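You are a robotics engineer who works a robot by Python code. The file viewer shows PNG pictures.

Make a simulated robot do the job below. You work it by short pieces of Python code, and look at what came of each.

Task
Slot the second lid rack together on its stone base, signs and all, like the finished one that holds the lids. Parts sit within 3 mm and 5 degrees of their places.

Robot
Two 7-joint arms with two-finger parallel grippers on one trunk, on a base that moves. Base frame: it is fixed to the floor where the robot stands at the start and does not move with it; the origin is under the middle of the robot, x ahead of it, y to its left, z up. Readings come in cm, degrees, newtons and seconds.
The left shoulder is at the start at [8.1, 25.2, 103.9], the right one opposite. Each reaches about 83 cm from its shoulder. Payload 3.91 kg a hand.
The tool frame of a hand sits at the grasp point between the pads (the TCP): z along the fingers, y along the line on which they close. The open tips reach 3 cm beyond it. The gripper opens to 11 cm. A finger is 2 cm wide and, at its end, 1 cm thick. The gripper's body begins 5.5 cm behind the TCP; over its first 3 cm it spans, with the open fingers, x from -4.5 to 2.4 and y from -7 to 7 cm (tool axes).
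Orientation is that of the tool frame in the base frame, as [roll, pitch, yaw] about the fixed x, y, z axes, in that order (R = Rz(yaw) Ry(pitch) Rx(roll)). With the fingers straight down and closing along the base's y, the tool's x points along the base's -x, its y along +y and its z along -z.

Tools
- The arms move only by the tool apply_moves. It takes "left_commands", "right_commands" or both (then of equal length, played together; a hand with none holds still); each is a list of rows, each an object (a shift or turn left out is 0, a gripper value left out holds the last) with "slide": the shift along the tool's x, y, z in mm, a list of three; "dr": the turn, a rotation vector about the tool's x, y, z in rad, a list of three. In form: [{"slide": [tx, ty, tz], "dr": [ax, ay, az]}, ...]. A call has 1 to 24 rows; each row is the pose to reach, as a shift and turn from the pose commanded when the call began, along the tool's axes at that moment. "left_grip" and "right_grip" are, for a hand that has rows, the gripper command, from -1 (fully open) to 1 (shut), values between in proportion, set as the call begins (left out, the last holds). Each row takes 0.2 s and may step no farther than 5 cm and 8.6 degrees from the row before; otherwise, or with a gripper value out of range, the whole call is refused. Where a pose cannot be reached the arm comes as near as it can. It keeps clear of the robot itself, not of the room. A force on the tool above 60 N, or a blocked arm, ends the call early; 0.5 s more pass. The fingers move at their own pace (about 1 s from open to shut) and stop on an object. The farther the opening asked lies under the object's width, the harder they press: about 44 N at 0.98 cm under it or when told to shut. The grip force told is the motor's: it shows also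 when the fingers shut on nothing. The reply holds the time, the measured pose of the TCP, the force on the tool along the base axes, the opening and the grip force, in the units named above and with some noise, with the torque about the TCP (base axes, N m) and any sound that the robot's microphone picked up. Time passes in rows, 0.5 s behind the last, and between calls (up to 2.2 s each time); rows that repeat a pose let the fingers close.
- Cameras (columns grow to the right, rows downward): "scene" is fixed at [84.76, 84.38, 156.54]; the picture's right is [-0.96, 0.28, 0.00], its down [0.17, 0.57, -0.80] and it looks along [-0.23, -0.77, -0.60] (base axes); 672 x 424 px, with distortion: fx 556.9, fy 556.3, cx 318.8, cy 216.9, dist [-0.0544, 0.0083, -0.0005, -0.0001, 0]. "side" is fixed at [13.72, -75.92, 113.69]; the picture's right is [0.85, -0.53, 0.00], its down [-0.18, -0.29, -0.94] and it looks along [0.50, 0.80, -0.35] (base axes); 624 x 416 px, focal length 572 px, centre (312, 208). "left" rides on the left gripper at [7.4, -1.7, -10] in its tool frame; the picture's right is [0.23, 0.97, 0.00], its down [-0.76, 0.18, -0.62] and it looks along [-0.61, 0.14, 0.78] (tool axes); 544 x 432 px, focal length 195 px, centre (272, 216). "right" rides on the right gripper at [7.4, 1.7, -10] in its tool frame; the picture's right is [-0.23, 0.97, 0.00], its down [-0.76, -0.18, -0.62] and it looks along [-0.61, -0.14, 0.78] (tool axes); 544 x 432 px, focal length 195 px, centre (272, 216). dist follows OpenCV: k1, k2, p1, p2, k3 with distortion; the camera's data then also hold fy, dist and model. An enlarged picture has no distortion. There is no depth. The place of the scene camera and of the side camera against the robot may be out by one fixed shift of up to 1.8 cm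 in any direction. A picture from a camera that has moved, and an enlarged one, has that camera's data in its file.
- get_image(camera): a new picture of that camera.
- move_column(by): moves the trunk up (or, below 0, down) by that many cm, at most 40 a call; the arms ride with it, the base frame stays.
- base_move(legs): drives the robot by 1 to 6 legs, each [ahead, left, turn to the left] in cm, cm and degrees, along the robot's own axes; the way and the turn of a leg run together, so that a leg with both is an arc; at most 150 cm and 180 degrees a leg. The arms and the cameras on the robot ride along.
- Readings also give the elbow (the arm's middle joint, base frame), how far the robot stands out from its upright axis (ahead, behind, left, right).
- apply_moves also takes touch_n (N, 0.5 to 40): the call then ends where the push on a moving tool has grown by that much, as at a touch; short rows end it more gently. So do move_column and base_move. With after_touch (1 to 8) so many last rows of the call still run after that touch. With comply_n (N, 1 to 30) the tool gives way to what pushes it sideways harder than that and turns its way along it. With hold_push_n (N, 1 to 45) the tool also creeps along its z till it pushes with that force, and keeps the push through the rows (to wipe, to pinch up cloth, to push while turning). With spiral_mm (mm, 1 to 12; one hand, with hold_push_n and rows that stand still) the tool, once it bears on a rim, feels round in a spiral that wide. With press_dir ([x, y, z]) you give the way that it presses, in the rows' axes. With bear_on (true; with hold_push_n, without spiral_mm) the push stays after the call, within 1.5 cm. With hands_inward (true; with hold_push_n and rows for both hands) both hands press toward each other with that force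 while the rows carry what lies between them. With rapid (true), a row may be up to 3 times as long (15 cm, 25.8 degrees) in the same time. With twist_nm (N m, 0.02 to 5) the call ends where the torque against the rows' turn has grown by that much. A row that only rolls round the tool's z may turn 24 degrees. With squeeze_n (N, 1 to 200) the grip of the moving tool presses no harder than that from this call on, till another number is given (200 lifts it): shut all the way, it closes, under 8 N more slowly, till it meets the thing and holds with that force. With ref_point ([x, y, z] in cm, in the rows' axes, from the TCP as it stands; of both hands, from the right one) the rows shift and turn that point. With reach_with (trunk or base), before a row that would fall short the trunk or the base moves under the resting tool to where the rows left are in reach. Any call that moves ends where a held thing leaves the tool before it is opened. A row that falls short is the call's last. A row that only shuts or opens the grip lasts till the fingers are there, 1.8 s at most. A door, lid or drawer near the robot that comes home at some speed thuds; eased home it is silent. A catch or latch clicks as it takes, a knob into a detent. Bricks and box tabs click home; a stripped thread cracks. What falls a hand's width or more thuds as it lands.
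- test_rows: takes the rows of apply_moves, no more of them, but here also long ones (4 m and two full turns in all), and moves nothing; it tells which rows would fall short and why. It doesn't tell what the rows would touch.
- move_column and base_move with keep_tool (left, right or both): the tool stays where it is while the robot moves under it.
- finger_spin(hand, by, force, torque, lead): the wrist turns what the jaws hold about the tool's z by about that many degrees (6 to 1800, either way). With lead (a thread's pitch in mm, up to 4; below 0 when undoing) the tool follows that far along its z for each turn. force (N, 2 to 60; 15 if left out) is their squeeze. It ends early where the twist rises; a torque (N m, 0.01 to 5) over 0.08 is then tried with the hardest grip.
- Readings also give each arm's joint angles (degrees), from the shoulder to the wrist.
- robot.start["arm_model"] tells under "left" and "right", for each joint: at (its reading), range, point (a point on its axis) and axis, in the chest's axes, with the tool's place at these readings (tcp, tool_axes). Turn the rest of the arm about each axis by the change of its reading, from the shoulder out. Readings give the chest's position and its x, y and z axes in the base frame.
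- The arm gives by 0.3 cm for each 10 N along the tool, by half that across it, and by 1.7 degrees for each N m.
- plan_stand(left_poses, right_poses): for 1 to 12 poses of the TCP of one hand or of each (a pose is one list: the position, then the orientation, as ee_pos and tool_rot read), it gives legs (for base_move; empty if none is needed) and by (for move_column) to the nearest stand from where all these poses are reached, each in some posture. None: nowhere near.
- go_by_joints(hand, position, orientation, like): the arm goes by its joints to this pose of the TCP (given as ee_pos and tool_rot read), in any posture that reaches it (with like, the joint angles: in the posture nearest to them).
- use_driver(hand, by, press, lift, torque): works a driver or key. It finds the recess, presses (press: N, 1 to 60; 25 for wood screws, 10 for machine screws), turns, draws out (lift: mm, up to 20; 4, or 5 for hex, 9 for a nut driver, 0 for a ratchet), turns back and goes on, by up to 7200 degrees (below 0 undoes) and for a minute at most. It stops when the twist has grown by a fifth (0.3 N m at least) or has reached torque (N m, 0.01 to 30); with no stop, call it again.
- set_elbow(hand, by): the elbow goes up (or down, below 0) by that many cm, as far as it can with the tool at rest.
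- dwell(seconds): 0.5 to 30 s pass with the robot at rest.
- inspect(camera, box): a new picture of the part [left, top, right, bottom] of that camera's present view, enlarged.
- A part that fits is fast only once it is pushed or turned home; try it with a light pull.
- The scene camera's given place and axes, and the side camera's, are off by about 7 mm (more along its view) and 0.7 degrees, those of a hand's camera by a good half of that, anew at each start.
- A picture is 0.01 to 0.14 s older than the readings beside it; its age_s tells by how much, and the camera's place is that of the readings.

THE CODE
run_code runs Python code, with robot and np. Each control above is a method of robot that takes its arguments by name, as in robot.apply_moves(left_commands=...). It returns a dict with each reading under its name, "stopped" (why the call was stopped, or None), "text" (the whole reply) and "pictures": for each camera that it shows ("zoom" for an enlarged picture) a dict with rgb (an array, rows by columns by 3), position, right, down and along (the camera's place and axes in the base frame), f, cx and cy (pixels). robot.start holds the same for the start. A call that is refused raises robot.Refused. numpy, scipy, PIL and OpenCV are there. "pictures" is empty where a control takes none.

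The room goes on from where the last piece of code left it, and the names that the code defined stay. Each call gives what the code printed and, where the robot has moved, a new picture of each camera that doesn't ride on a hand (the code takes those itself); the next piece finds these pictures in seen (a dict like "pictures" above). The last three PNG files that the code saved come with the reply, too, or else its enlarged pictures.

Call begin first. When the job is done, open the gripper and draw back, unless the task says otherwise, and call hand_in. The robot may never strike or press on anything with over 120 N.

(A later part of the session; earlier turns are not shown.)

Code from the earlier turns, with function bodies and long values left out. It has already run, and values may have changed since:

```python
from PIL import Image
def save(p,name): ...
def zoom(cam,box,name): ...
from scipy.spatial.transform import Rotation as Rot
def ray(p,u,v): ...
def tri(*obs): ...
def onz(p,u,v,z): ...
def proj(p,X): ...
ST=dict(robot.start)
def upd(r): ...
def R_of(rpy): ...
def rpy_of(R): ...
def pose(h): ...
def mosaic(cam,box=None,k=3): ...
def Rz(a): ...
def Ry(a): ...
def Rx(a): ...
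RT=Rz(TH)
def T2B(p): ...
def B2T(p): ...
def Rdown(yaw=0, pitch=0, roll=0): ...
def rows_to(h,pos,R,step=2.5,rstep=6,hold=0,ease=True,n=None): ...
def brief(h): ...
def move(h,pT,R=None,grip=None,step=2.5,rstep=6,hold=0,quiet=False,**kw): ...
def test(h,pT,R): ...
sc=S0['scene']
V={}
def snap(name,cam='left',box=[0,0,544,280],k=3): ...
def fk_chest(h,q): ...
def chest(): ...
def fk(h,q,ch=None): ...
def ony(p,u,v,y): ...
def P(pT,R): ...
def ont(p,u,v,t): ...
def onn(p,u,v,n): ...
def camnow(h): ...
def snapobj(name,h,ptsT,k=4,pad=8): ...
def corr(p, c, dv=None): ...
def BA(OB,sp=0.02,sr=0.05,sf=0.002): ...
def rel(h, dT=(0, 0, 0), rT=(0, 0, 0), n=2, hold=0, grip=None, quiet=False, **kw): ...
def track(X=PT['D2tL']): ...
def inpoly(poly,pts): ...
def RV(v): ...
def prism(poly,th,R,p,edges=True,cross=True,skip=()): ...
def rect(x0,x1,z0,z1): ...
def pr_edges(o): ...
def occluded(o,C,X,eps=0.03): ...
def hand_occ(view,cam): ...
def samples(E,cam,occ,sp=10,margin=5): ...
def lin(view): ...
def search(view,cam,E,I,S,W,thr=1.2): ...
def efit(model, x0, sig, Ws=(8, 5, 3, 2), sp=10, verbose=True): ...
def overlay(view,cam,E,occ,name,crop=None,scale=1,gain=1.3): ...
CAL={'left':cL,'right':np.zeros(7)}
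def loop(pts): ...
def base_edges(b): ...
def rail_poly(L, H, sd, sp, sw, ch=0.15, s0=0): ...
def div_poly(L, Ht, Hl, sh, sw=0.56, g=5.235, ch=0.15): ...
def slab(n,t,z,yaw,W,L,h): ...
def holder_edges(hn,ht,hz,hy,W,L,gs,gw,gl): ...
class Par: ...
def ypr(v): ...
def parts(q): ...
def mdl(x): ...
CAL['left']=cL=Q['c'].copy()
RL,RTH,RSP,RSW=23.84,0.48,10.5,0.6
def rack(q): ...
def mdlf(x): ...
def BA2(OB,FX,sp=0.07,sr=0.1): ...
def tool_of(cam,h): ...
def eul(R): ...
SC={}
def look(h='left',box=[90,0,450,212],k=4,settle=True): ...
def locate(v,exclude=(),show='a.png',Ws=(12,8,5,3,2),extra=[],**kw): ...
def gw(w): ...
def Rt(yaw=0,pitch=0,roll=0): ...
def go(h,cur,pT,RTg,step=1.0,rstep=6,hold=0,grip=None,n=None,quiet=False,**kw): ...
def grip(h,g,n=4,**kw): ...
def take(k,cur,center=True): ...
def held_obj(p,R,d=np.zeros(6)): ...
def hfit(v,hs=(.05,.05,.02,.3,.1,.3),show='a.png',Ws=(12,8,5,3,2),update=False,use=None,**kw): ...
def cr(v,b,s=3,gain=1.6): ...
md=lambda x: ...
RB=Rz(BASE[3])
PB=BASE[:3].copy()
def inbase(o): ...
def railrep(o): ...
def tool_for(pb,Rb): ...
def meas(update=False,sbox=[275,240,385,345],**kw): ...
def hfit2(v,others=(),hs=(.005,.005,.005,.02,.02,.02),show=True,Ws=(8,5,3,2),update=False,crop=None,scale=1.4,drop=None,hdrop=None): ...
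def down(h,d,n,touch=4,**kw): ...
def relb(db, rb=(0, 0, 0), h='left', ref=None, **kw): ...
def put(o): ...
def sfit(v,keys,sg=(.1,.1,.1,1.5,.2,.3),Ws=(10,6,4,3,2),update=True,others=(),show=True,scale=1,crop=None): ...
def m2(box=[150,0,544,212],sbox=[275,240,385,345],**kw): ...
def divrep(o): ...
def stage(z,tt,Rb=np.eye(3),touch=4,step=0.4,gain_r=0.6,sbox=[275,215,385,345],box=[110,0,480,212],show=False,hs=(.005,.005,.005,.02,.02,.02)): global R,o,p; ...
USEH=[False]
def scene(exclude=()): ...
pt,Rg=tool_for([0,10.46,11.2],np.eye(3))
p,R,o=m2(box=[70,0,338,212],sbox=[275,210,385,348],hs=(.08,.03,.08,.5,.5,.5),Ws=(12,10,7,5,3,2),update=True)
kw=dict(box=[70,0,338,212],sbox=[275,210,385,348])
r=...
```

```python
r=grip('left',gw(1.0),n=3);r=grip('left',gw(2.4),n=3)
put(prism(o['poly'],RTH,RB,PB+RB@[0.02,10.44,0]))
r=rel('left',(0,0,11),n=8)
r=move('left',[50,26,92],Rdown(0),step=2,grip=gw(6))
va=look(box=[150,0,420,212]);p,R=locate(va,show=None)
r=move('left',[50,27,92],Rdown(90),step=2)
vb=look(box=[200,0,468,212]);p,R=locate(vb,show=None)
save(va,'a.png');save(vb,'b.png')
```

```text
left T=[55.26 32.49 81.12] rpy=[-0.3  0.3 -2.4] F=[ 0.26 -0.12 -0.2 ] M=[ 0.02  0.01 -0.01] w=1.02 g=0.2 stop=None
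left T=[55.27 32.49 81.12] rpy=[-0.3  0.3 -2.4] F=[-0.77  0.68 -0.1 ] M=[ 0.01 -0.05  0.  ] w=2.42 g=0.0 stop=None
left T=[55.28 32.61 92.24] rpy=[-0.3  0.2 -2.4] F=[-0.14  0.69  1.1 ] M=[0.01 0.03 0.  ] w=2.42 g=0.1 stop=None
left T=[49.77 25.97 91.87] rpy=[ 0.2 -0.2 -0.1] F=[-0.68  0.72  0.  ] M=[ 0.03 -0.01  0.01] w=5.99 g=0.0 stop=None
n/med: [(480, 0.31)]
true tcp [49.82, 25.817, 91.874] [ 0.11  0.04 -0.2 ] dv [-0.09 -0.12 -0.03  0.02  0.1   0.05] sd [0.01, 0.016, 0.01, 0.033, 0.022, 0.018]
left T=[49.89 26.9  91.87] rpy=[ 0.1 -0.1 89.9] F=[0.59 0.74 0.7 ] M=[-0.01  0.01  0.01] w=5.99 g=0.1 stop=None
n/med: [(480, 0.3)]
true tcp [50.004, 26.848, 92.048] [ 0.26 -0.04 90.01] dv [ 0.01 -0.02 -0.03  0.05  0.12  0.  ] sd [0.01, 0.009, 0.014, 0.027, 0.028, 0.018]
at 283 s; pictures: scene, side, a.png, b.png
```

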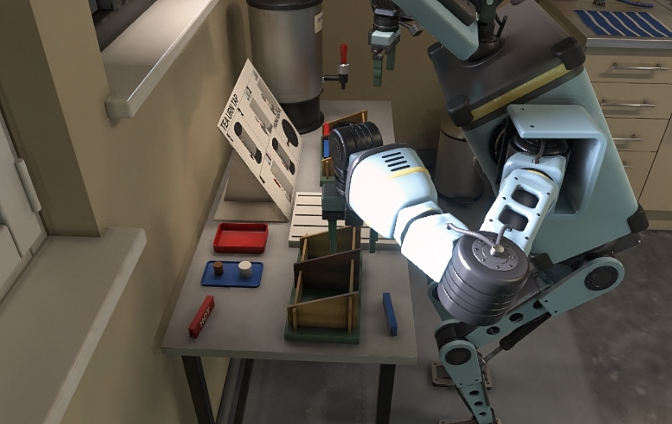

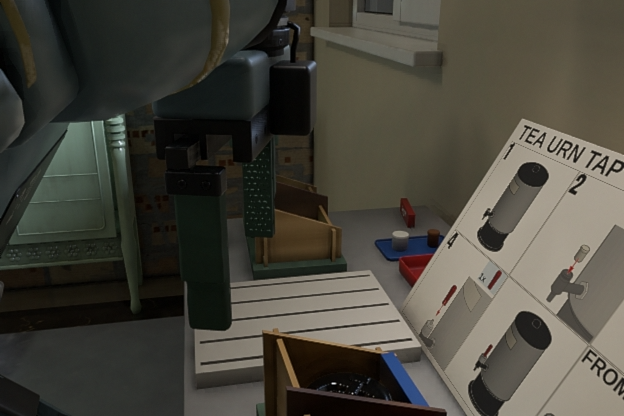

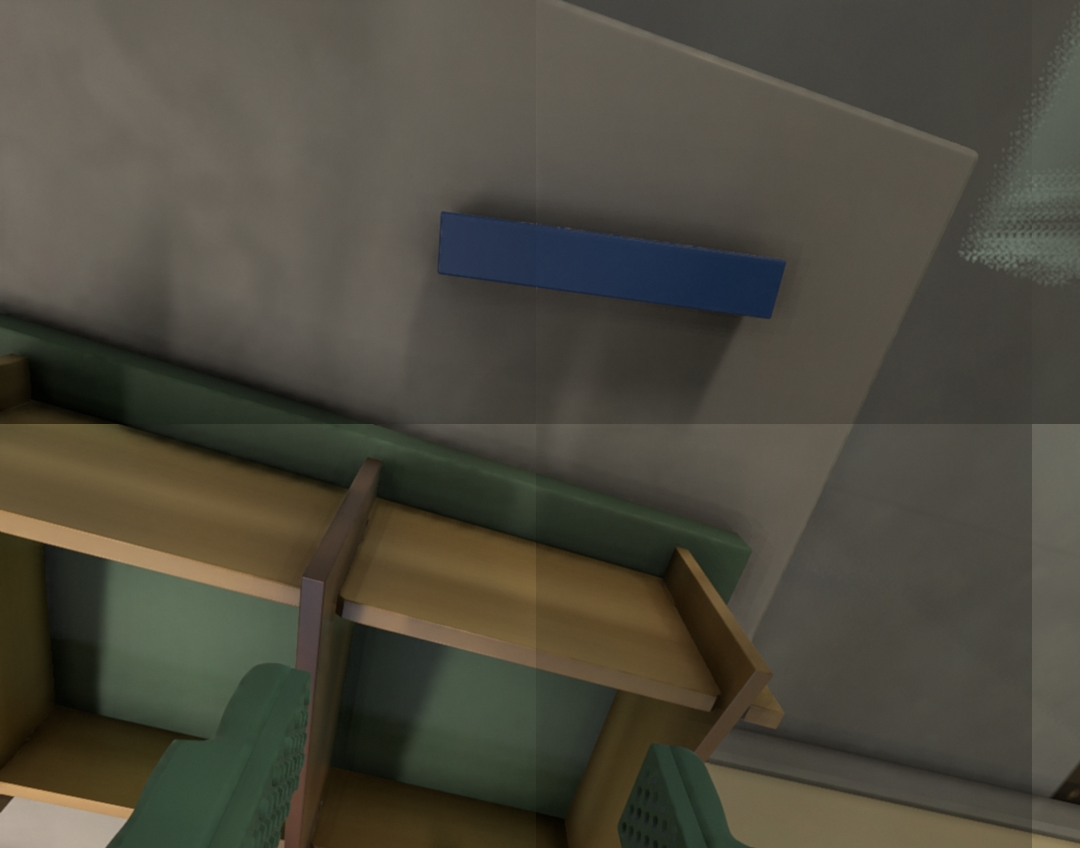

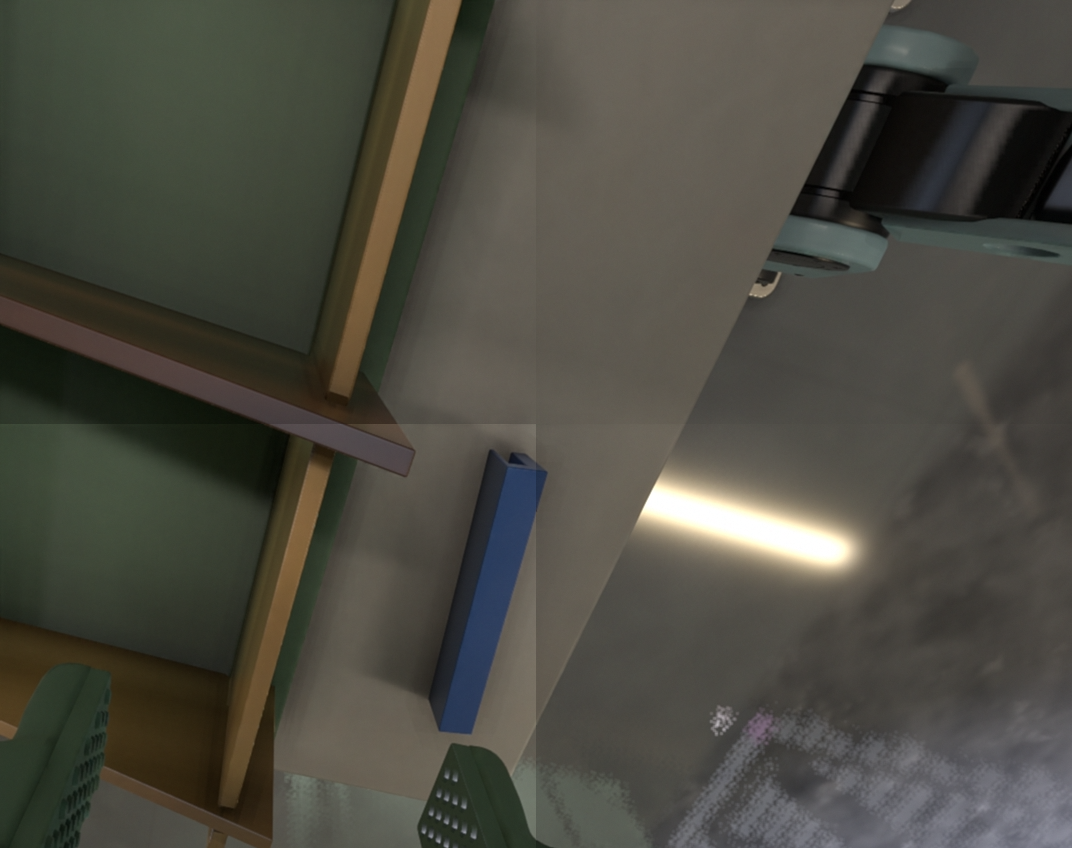

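```python
ca=corr(va,cL,va['dv']);cb=corr(vb,cL,vb['dv'])
C=np.array([tri((ca,*a),(cb,*b))[0] for a,b in[((441,211),(547,472)),((438,273),(507,467)),((785,262),(471,733)),((770,319),(441,732))]]);print(C)
def sign_poly(W,H,wb,cw,tt,ch=0.0):
    # origin: top face, over the channel's middle; +x = front (lettered) side
    xb=-cw/2-wb;xf=xb+W
    return [(xb,-H),(-cw/2-ch,-H),(-cw/2,-H+ch),(-cw/2,-tt),(cw/2,-tt),(cw/2,-H+ch),(cw/2+ch,-H),(xf,-H),(xf,0),(xb,0)]
cen=C.mean(0);d=C[2:].mean(0)-C[:2].mean(0);yaw=np.degrees(np.arctan2(d[1],d[0]))-90;print(cen,yaw,np.linalg.norm(d))
# views in which the blue sign shows
cand=[k for k,v in V.items() if k[0]=='v' and 'dv' in v and (lambda uv:(uv>10).all() and (uv[:,0]<v['rgb'].shape[1]-10).all() and (uv[:,1]<700).all())(proj(corr(v,cL,v['dv']),C[:2]))]
print(cand)
z=zoom('scene',[335,280,447,351],'a.png');z=zoom('scene',[150,285,262,356],'b.png');z=zoom('side',[355,180,459,250],'c.png')
```

```text
[[42.09 23.16 74.92]
 [43.38 23.31 74.92]
 [41.04 32.4  74.96]
 [42.31 32.46 75.28]]
[42.21 27.83 75.02] 6.580684180114005 9.25685412974727
['v14', 'v26', 'v42', 'v43', 'v44', 'v45', 'v61', 'v62']
at 283 s; pictures: a.png, b.png, c.png
```

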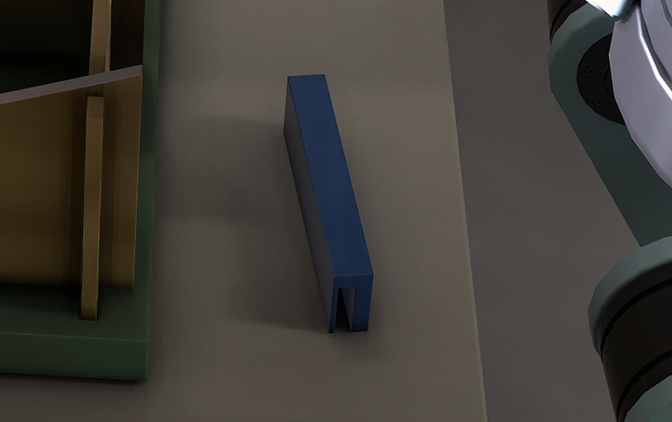

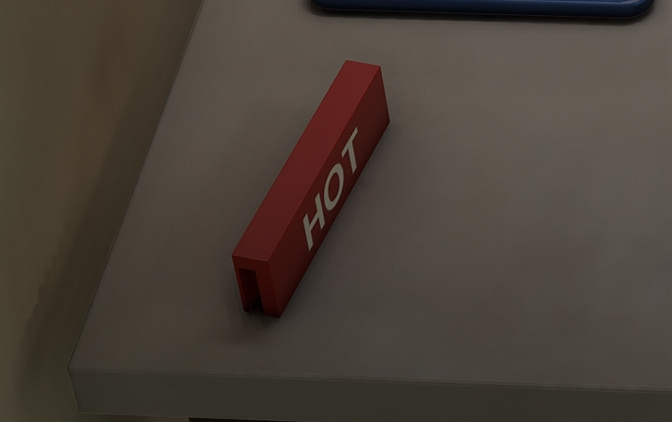

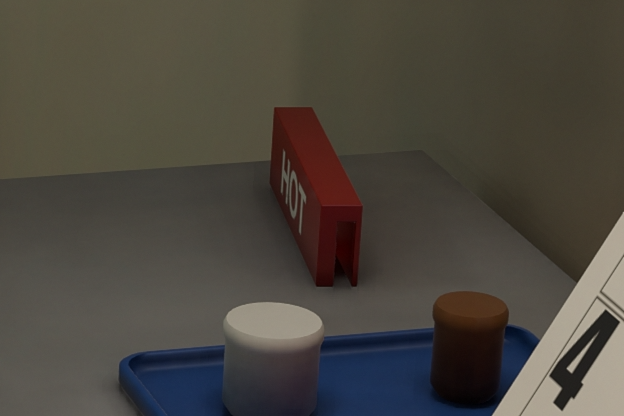

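```python
zbS=robot.inspect(camera='scene',box=[335,280,447,351])['pictures']['zoom'];zbS['cam']='scene'
zrS=robot.inspect(camera='scene',box=[150,285,262,356])['pictures']['zoom'];zrS['cam']='scene'
cS=corr(zrS,CAL['scene']);cSb=corr(zbS,CAL['scene'])
ZT=72.3
print('red top corners',[onz(cS,u,v,75.0) for u,v in[(346,60),(380,65),(232,256),(269,262)]])
print('table far corner',onz(cS,70,368,ZT),onz(cS,203,0,ZT))
vs_=[V[k] for k in('v14','v26','v42','v44','v45','v61','v62')]
E_,occ_=scene()
def sg_obj(x): return prism(sign_poly(*x[4:9]),x[9],Rz(x[3]),x[:3])
def md(x):
    o=sg_obj(x);E=pr_edges(o)
    return [(v,corr(v,cL,v['dv']),E,[o]) for v in vs_]+[(zbS,cSb,E,[o])]
xs,sd=efit(md,[42.38,27.85,74.98,186.6,1.3,2.75,0.18,0.6,0.6,9.35],[.2,.2,.2,2,.1,.2,.05,.1,.1,.2],Ws=(8,6,4,3,2),sp=4)
print(np.round(xs,3).tolist(),np.round(sd,3).tolist())
M=md(xs);overlay(*M[-1],'a.png',crop=(250,50,420,350),scale=3,gain=2);overlay(*M[3],'b.png',crop=(780,60,1072,260),scale=4,gain=2);overlay(*M[6],'c.png',crop=(400,420,600,760),scale=3,gain=2)
```

```text
red top corners [array([79.53, 25.31, 75.  ]), array([78.29, 25.52, 75.  ]), array([81.4 , 34.49, 75.  ]), array([80.12, 34.71, 75.  ])]
table far corner [86.57 37.09 72.3 ] [86.45 19.63 72.3 ]
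n/med: [(263, 0.28), (278, 0.34), (334, 0.37), (217, 0.45), (199, 0.52), (183, 0.4), (248, 0.23), (231, 0.42)]
[42.376, 27.898, 74.896, 186.709, 1.318, 2.638, 0.198, 0.555, 0.591, 9.36] [0.003, 0.004, 0.006, 0.014, 0.002, 0.013, 0.004, 0.005, 0.012, 0.005]
at 283 s; pictures: a.png, b.png, c.png
```

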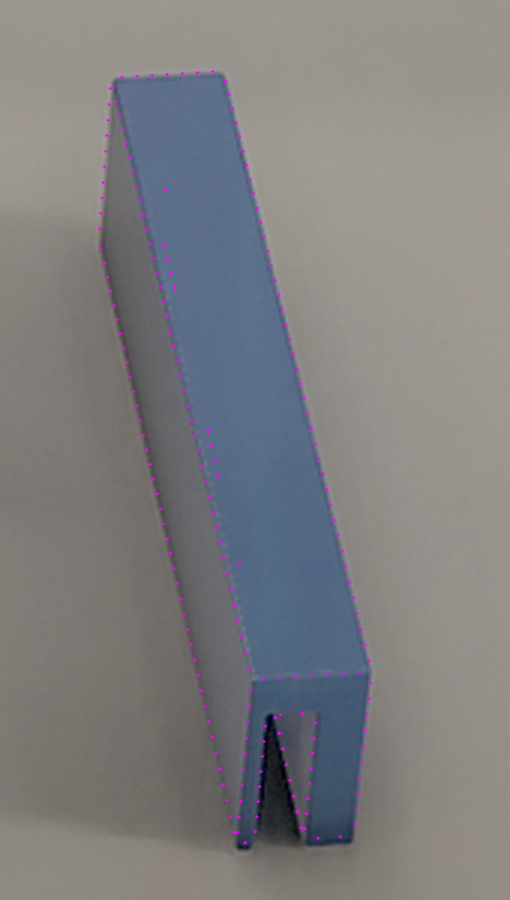

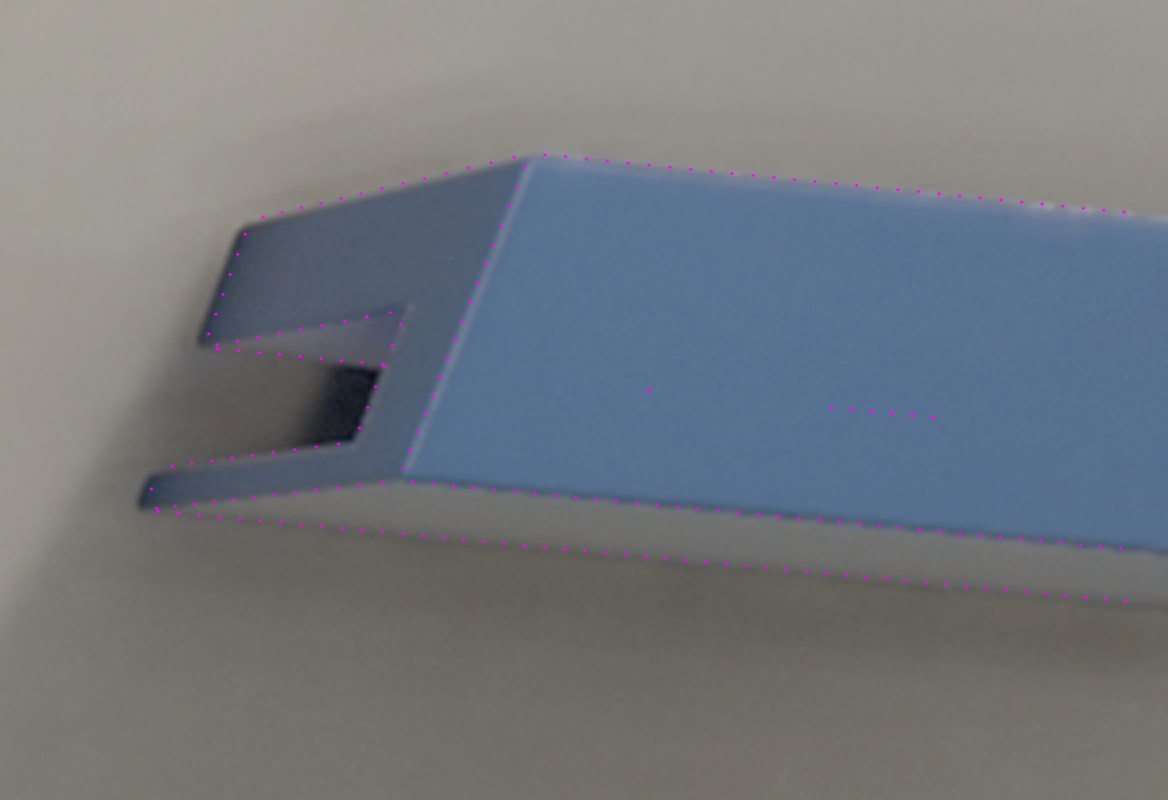

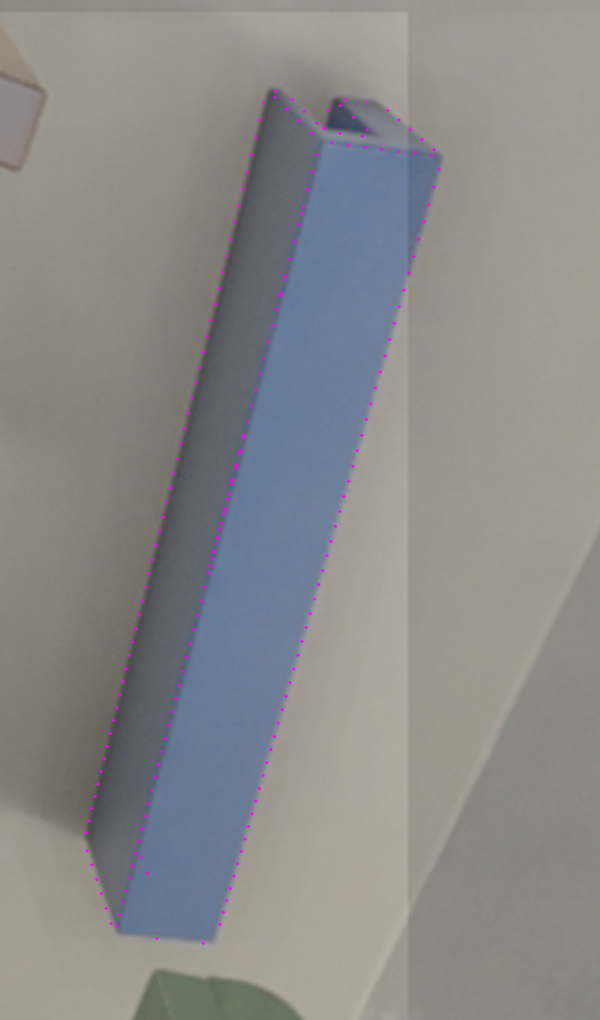

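```python
SP=sign_poly(1.31,2.68,0.19,0.57,0.58);SL=9.36
SC['blue']=prism(SP,SL,Rz(xs[3]),xs[:3])
def md(x):
    o=prism(SP,SL,Rz(x[3]),[x[0],x[1],74.9]);return [(zrS,cS,pr_edges(o),[o])]
xr,sd=efit(md,[80.0,29.97,74.9,168.6],[.3,.3,0,2],Ws=(8,6,4,3,2),sp=4);print(xr)
SC['red']=prism(SP,SL,Rz(xr[3]),xr[:3])
for nm,uv in dict(nearsill=(110,229),farsill_a=(106,98),farsill_b=(108,122)).items(): print(nm,onn(sc,*uv,86.6))
zs=onn(sc,110,229,86.6)[2];print('near sill tip',B2T(onz(sc,143,229,zs)))
zs=onn(sc,106,98,86.6)[2];print('far sill tip',B2T(onz(sc,128,100,zs)))
for pitch in(-20,-30):
    print(pitch,test('left',[79.8,30,76.3],Rdown(-11.4,pitch)),test('left',[77,30,86],Rdown(-11.4,pitch)))
z=zoom('scene',[60,60,340,330],'a.png')
```

```text
n/med: [(232, 0.42)]
[ 80.08  29.86  74.9  168.36]
nearsill [ 86.6   44.3  105.47]
farsill_a [ 86.6   35.28 122.5 ]
farsill_b [ 86.6   36.47 119.25]
near sill tip [ 81.61  44.03 105.47]
far sill tip [ 83.13  35.83 122.5 ]
-20 every row is in reach every row is in reach
-30 every row is in reach every row is in reach
at 283 s; pictures: scene, side, a.png
```

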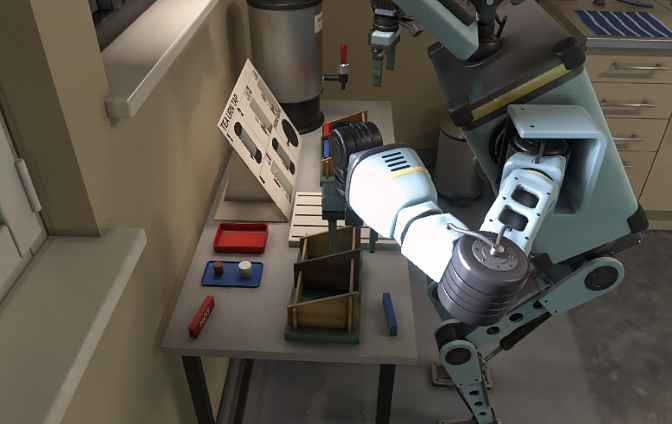

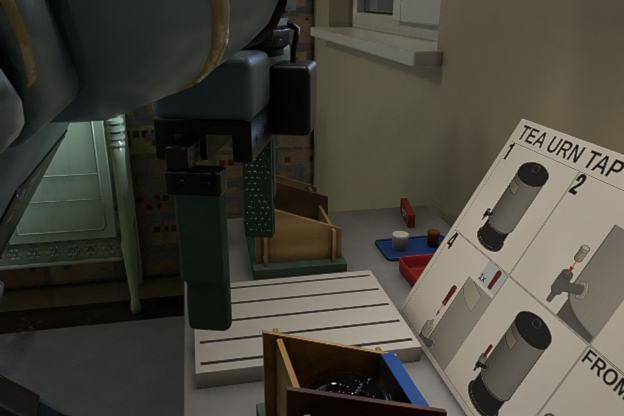

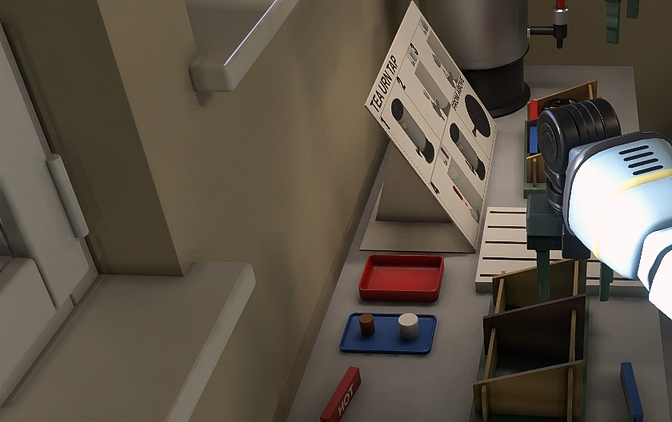

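```python
Rr=Rdown(-11.6,-17)
print(test('left',[79.9,29.9,76.2],Rr))
r=move('left',[62,29,95],Rdown(-11.6,-8),step=2,grip=-1)
r=move('left',[76,30.5,90],Rr,step=1.5);print(ST['left_joint angles'])
r=move('left',[78.0,30.3,82.5],Rr,step=1.0);print(ST['left_joint angles'],B2T(ST['left_elbow']))
v=look(box=[140,0,408,212]);p,R=sfit(v,['red'],sg=(.1,.1,0.01,0.01,0.01,1),Ws=(14,10,6,4,3,2),others=[zrS])
print(SC['red']['p'],Rot.from_matrix(SC['red']['R']).as_euler('xyz',degrees=True))
```

```text
every row is in reach
left T=[62.31 29.02 95.28] rpy=[ -0.   -8.  -11.4] F=[0.72 0.36 0.6 ] M=[-0.01 -0.    0.01] w=11.03 g=0.0 stop=None
left T=[75.86 30.48 89.92] rpy=[ -0.  -17.  -11.8] F=[ 0.38 -0.18 -0.8 ] M=[-0.01  0.03 -0.01] w=11.03 g=0.0 stop=None
[117.0, 47.8, -76.6, 81.1, -101.1, 82.5, -159.4]
left T=[78.13 30.31 82.63] rpy=[ -0.  -17.  -11.8] F=[-0.17  0.47 -0.5 ] M=[0.04 0.06 0.02] w=11.03 g=0.1 stop=None
[112.3, 44.1, -80.4, 73.8, -103.0, 73.8, -162.0] [ 44.37  43.87 101.26]
n/med: [(133, 0.2), (91, 0.45)]
true tcp [78.084, 30.22, 82.584] [  0.06 -17.18 -11.75] dv [ 0.03  0.1  -0.    0.04 -0.18  0.04]
red in base [24.665, 8.857, 0.614] [ -0.    -0.   170.62] d [-0.    0.02 -0.   -0.   -0.   -0.02]
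[80.08 29.84 74.9 ] [ -0.    -0.   168.34]
at 292 s; pictures: scene, side, a.png, b.png
```

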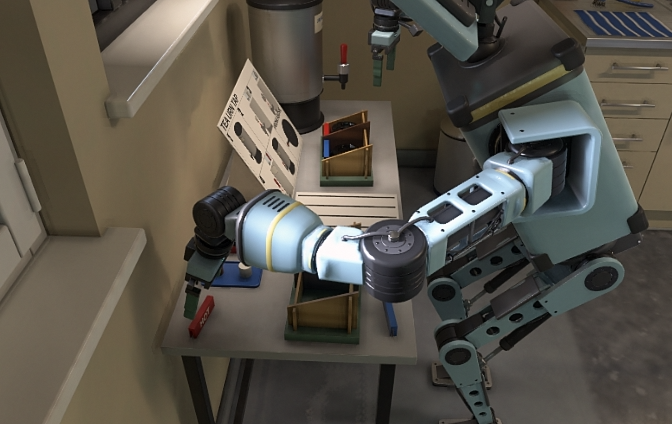

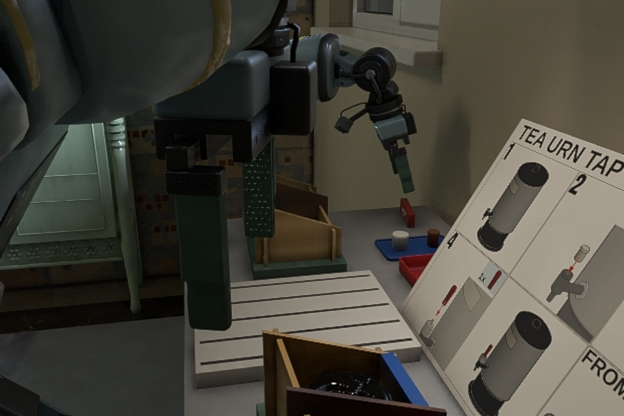

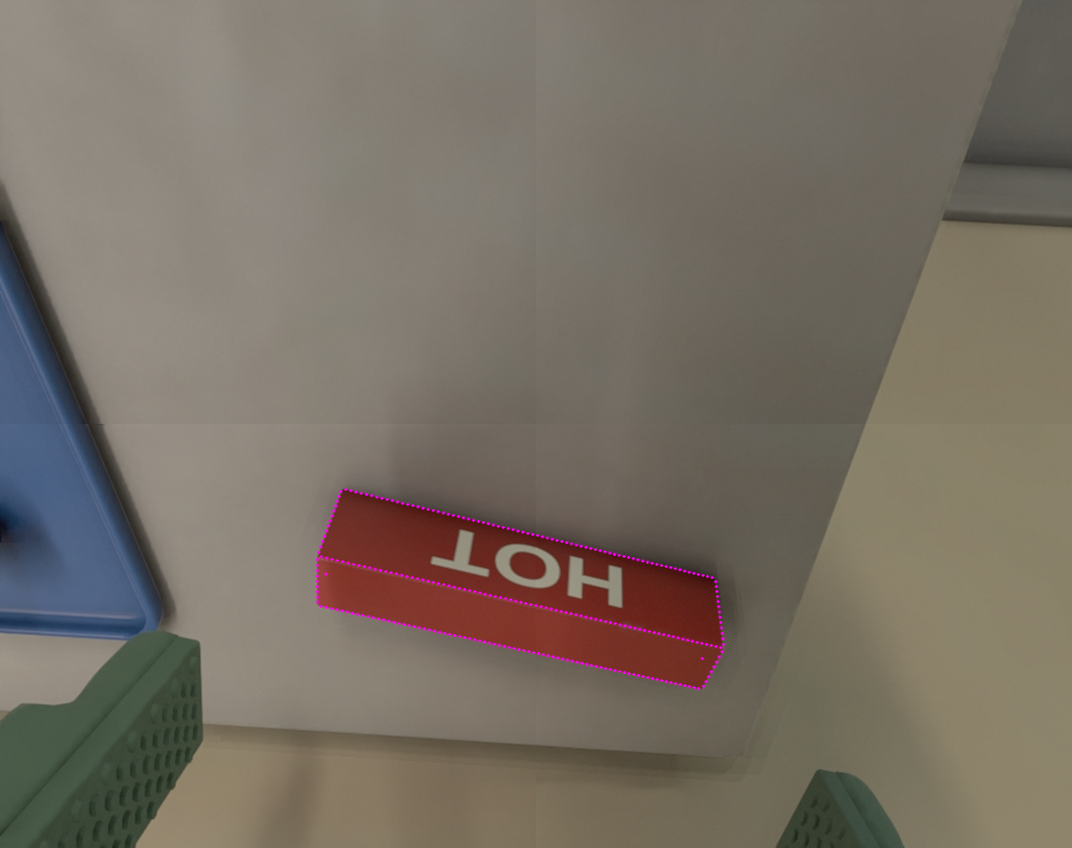

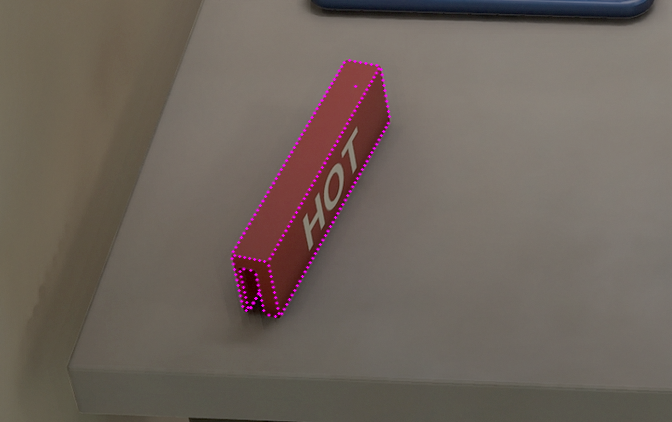

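```python
r=go('left',(p,R),[79.33,30.0,76.0],Rt(-11.65,-17),touch_n=4,step=0.8)
v=look(box=[140,0,408,260]);p,R=locate(v,Ws=(10,6,4,3,2))
o=SC['red'];print(R.T@(o['p']-p))
```

```text
left T=[79.24 30.07 75.87] rpy=[  0.  -17.  -11.3] F=[0.4  0.67 0.6 ] M=[ 0.    0.   -0.02] w=11.03 g=0.1 stop=None
n/med: [(176, 0.08)]
true tcp [79.388, 29.95, 75.881] [ -0.1  -17.1  -11.41] dv [-0.   -0.11 -0.09 -0.06 -0.06 -0.06] sd [0.021, 0.034, 0.016, 0.09, 0.094, 0.098]
[-0.38  0.03  1.14]
at 295 s; pictures: scene, side, a.png
```

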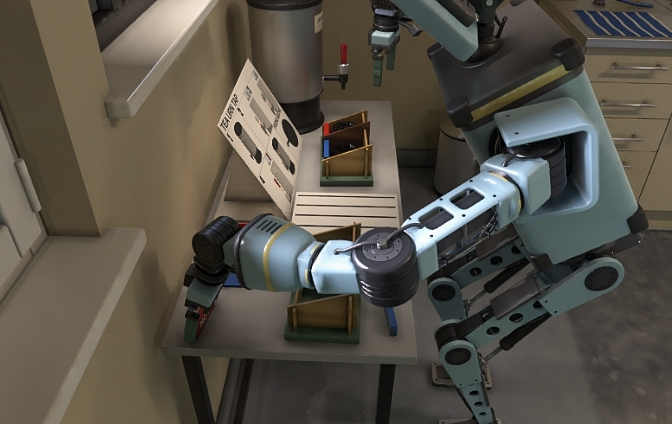

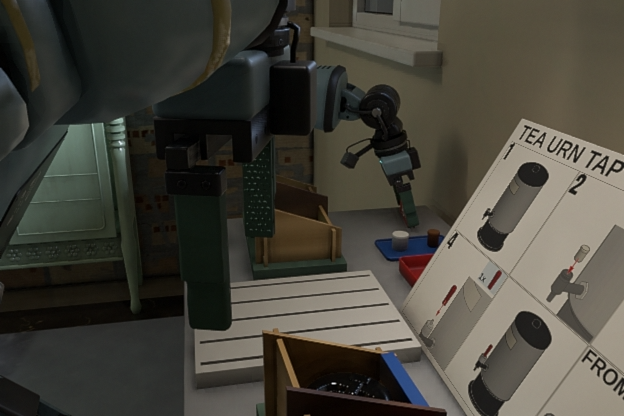

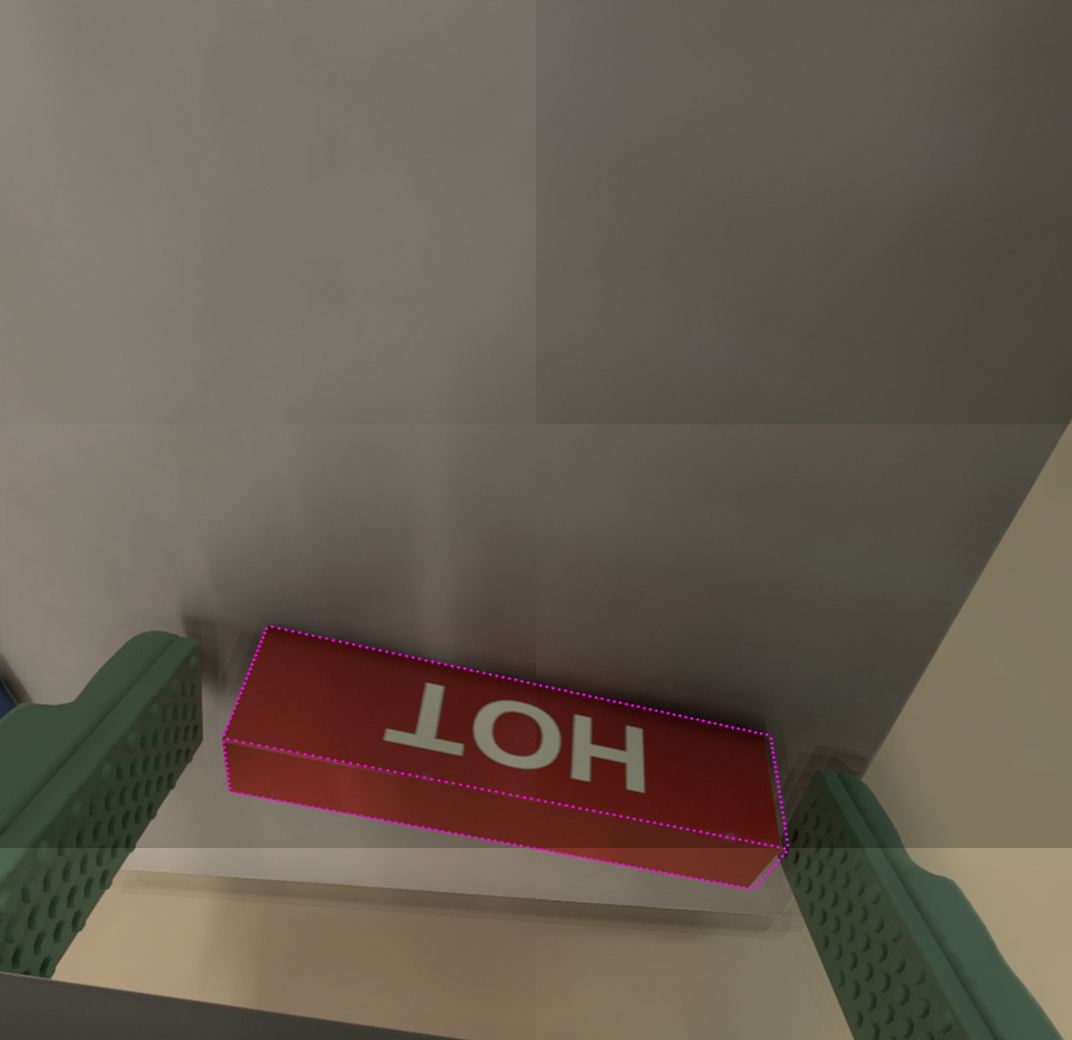

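```python
r=grip('left',1.0,n=8,squeeze_n=15)
take('red',(p,R),center=False)
r=rel('left',(0,0,1.5),n=5)
r=move('left',[72.6,30.2,77.4],Rdown(-2.3,-17),step=1.0,rstep=3);print(ST['left_joint angles'])
v=look(box=[140,0,408,260]);u=snap('s','scene',[170,280,280,348],6)
p,R,o=hfit2(v,[u],hs=(.1,.1,.1,1,2,1),Ws=(12,8,5,3,2),update=True,scale=1);print(o['p'],Rot.from_matrix(o['R']).as_euler('xyz',degrees=True))
```

```text
left T=[79.23 30.06 75.89] rpy=[  0.  -17.  -11.3] F=[0.25 0.19 0.3 ] M=[ 0.02 -0.    0.02] w=9.38 g=12.7 stop=None
left T=[79.19 29.92 77.59] rpy=[  0.  -17.  -11.3] F=[-0.16 -0.16  0.3 ] M=[-0.02 -0.02 -0.02] w=9.38 g=13.1 stop=None
left T=[72.55 30.31 77.35] rpy=[  0.3 -16.9  -2.6] F=[ 0.19 -0.25  0.  ] M=[-0.01 -0.    0.01] w=9.38 g=12.8 stop=None
[105.8, 51.1, -82.1, 89.0, -110.9, 70.8, -142.7]
n/med: [(156, 0.07), (0, None)]
true tcp [72.741, 30.228, 77.428] [  0.1  -16.95  -2.56] dv [ 0.  0.  0.  0.  0. -0.] held d [-0.015, -0.0, 0.027, 0.208, -0.035, 0.122]
[73.46 30.23 76.42] [ -0.03  -0.12 177.07]
at 302 s; pictures: scene, side, a.png, b.png
```

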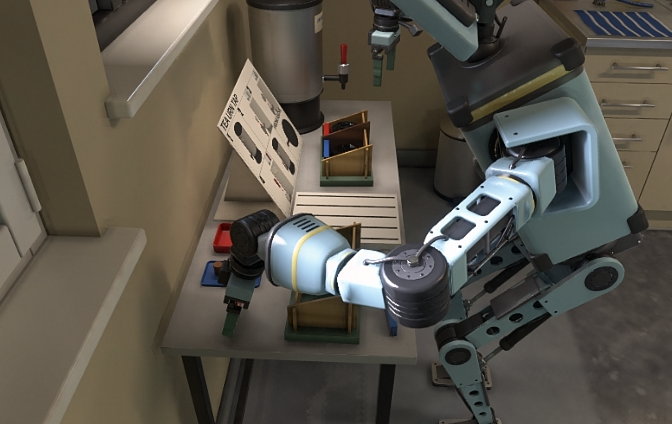

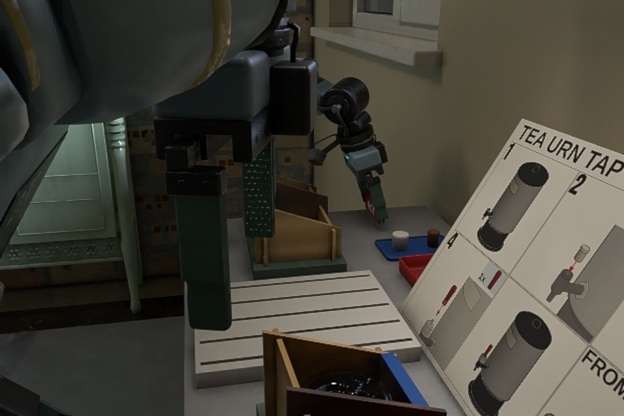

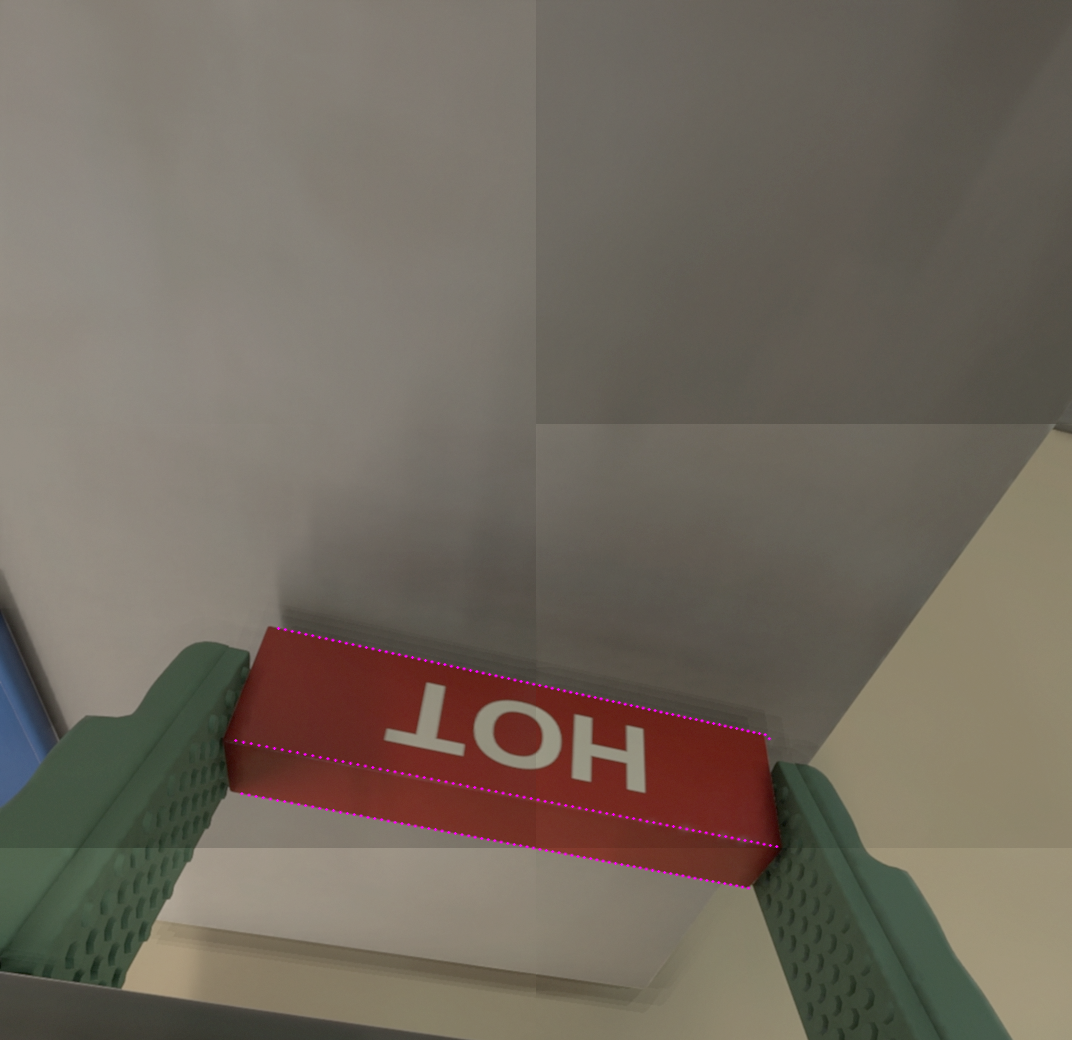

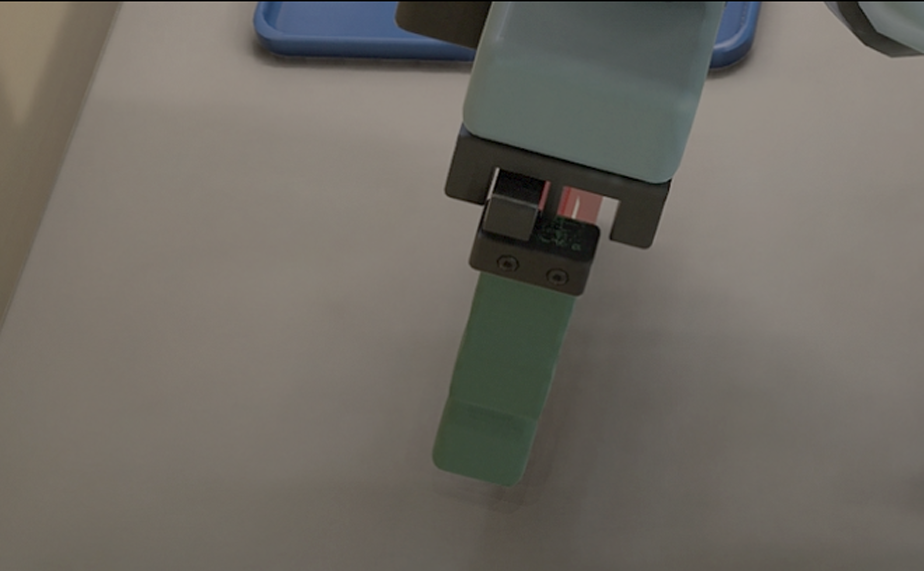

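```python
r=rel('left',(0,0,-1.9),n=14,touch_n=2.5)
r=grip('left',-1,n=4)
put(prism(SP,SL,Rz(177.07),[73.46,30.23,74.9]))
r=rel('left',(-1.5,0,6),n=6)
r=move('left',[71,30,90],Rdown(-2.3,-5),step=1.5)
print(test('left',[73.3,30.2,86],Rdown(87.1)))
r=move('left',[72.5,30.2,89],Rdown(87.1),step=1.5,grip=gw(3.4))
r=move('left',[73.3,30.2,82.5],Rdown(87.1),step=1.5);print(ST['left_joint angles'])
v=look(box=[200,0,468,212]);p,R=sfit(v,['red'],sg=(.1,.1,0.01,0.01,0.01,1),Ws=(14,10,6,4,3,2))
print(SC['red']['p'],Rot.from_matrix(SC['red']['R']).as_euler('xyz',degrees=True))
```

```text
left T=[72.56 30.45 76.02] rpy=[  0.1 -17.   -2.5] F=[ 0.1  -0.28  0.6 ] M=[-0.04  0.05  0.03] w=9.38 g=13.1 stop=stopped in row 13 (left hand): the force on the tool changed by as much as was asked; the commanded pose now lies on the row's line, as far along as the tool got
left T=[72.56 30.45 76.02] rpy=[  0.2 -17.   -2.5] F=[ 0.49 -0.78  0.8 ] M=[-0.01 -0.    0.03] w=10.98 g=0.2 stop=None
left T=[71.08 30.28 81.87] rpy=[  0.1 -17.   -2.5] F=[-0.53 -0.29  0.  ] M=[ 0.02  0.03 -0.01] w=10.98 g=0.0 stop=None
left T=[71.16 30.1  90.13] rpy=[-0.4 -4.8 -2.5] F=[-0.28 -0.1   0.4 ] M=[-0.02 -0.03  0.  ] w=10.98 g=0.1 stop=None
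every row is in reach
left T=[72.36 30.25 89.  ] rpy=[ 0.1 -0.5 87.2] F=[-0.52  0.56 -0.7 ] M=[ 0.02 -0.02  0.02] w=5.86 g=0.0 stop=None
left T=[73.44 30.21 82.29] rpy=[-0.1  0.2 87.2] F=[1.07 0.27 0.4 ] M=[ 0.   -0.04  0.01] w=3.38 g=0.1 stop=None
[110.7, 41.5, -76.7, 71.9, -99.9, 92.0, -63.7]
n/med: [(338, 0.3)]
true tcp [73.345, 30.132, 82.328] [-0.1   0.34 87.21] dv [-0.06 -0.03 -0.04  0.02 -0.03  0.01]
red in base [18.078, 9.022, 0.613] [  0.    -0.   179.34] d [-0.04 -0.04 -0.    0.   -0.   -0.01]
[73.5  30.27 74.9 ] [  0.    -0.   177.06]
at 315 s; pictures: scene, side, a.png
```

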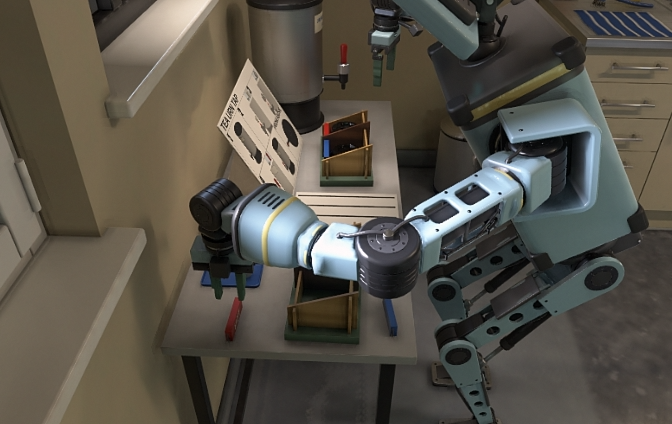

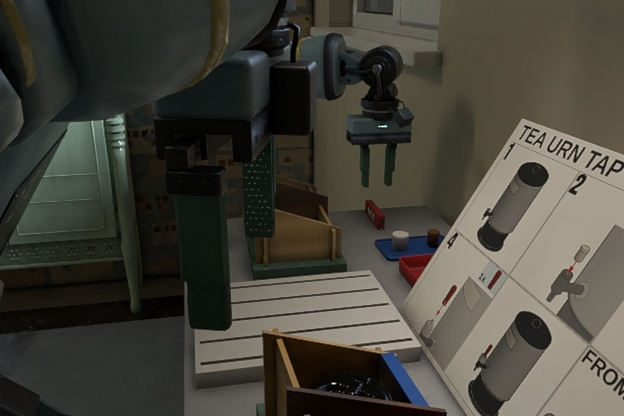

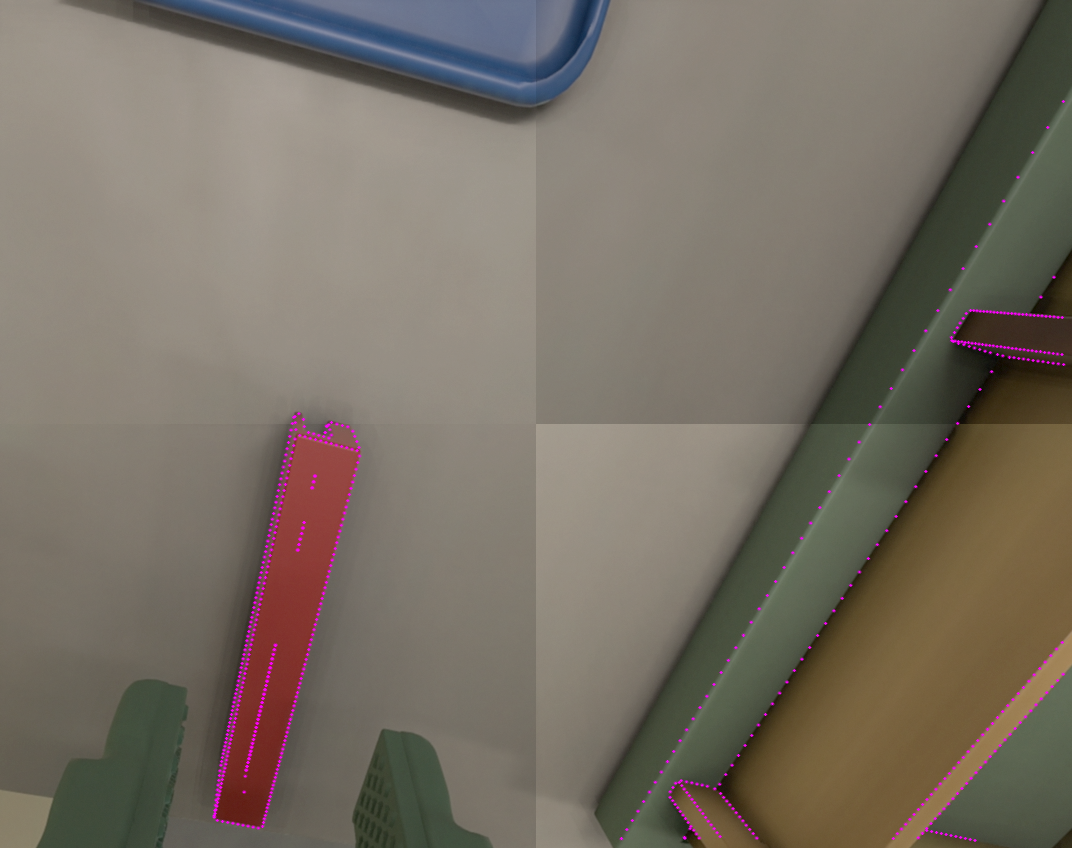

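```python
def occluded(o,C,X,eps=0.03):
    c=(C-o['p'])@o['R'];x=(X-o['p'])@o['R'];d=c-x;L=np.linalg.norm(d,axis=1);d=d/L[:,None]
    h=o['th']/2-0.004;dy=np.where(abs(d[:,1])<1e-9,1e-9,d[:,1])
    s1=(-h-x[:,1])/dy;s2=(h-x[:,1])/dy;lo=np.maximum(np.minimum(s1,s2),eps);hi=np.minimum(np.maximum(s1,s2),L)
    ok=hi>lo;out=np.zeros(len(X),bool)
    if ok.any():
        i=np.where(ok)[0]
        ss=[lo[i]+f*(hi[i]-lo[i]) for f in(0,0.02,0.06,0.12,0.2,0.3,0.45,0.6,0.8,1)]
        if o['th']>5 and o['edges']: ss+=[np.minimum(lo[i]+a,hi[i]) for a in np.arange(0.25,8,0.3)]
        for s in ss:
            q=x[i]+d[i]*s[:,None];out[i]|=inpoly(o['poly'],q[:,[0,2]])
    return out
r=go('left',(p,R),[73.32,30.28,76.0],Rt(87.06),touch_n=4,step=0.8)
v=look(box=[200,0,468,212]);p,R=locate(v,Ws=(10,6,4,3,2),show=None)
o=SC['red'];print(R.T@(o['p']-p),Rot.from_matrix(R.T@o['R']).as_euler('xyz',degrees=True))
Image.new('RGB',(8,8)).save('a.png')
```

```text
left T=[73.41 30.37 76.06] rpy=[ 0.  -0.2 87.3] F=[-0.41 -0.35 -0.5 ] M=[ 0.    0.02 -0.02] w=3.38 g=0.1 stop=None
n/med: [(143, 0.11)]
true tcp [73.353, 30.327, 76.087] [ 0.1  -0.11 87.16] dv [-0.06  0.06 -0.1  -0.01  0.15 -0.04] sd [0.011, 0.021, 0.016, 0.105, 0.057, 0.052]
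[ 0.05 -0.16  1.19] [-179.89   -0.1    90.1 ]
at 318 s; pictures: scene, side, a.png
```

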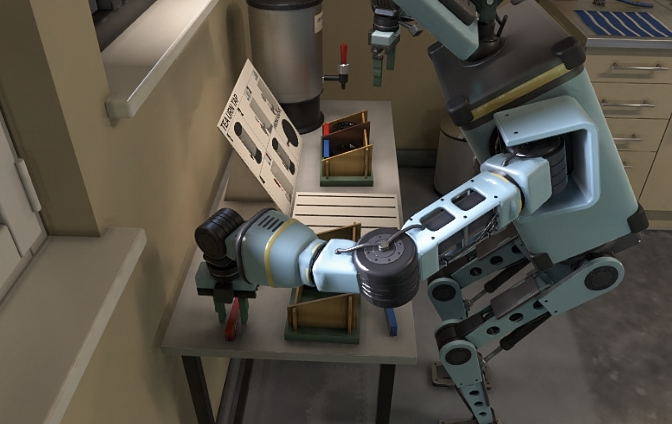

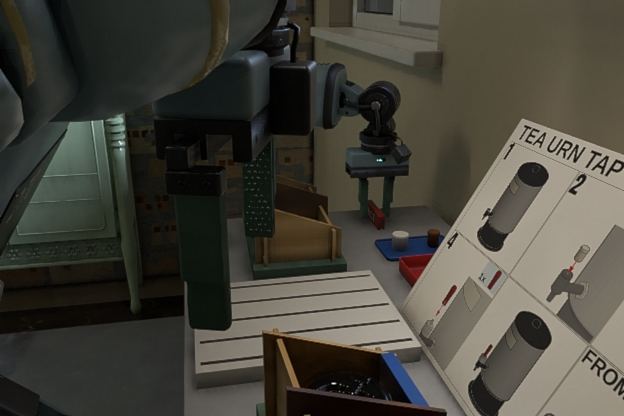

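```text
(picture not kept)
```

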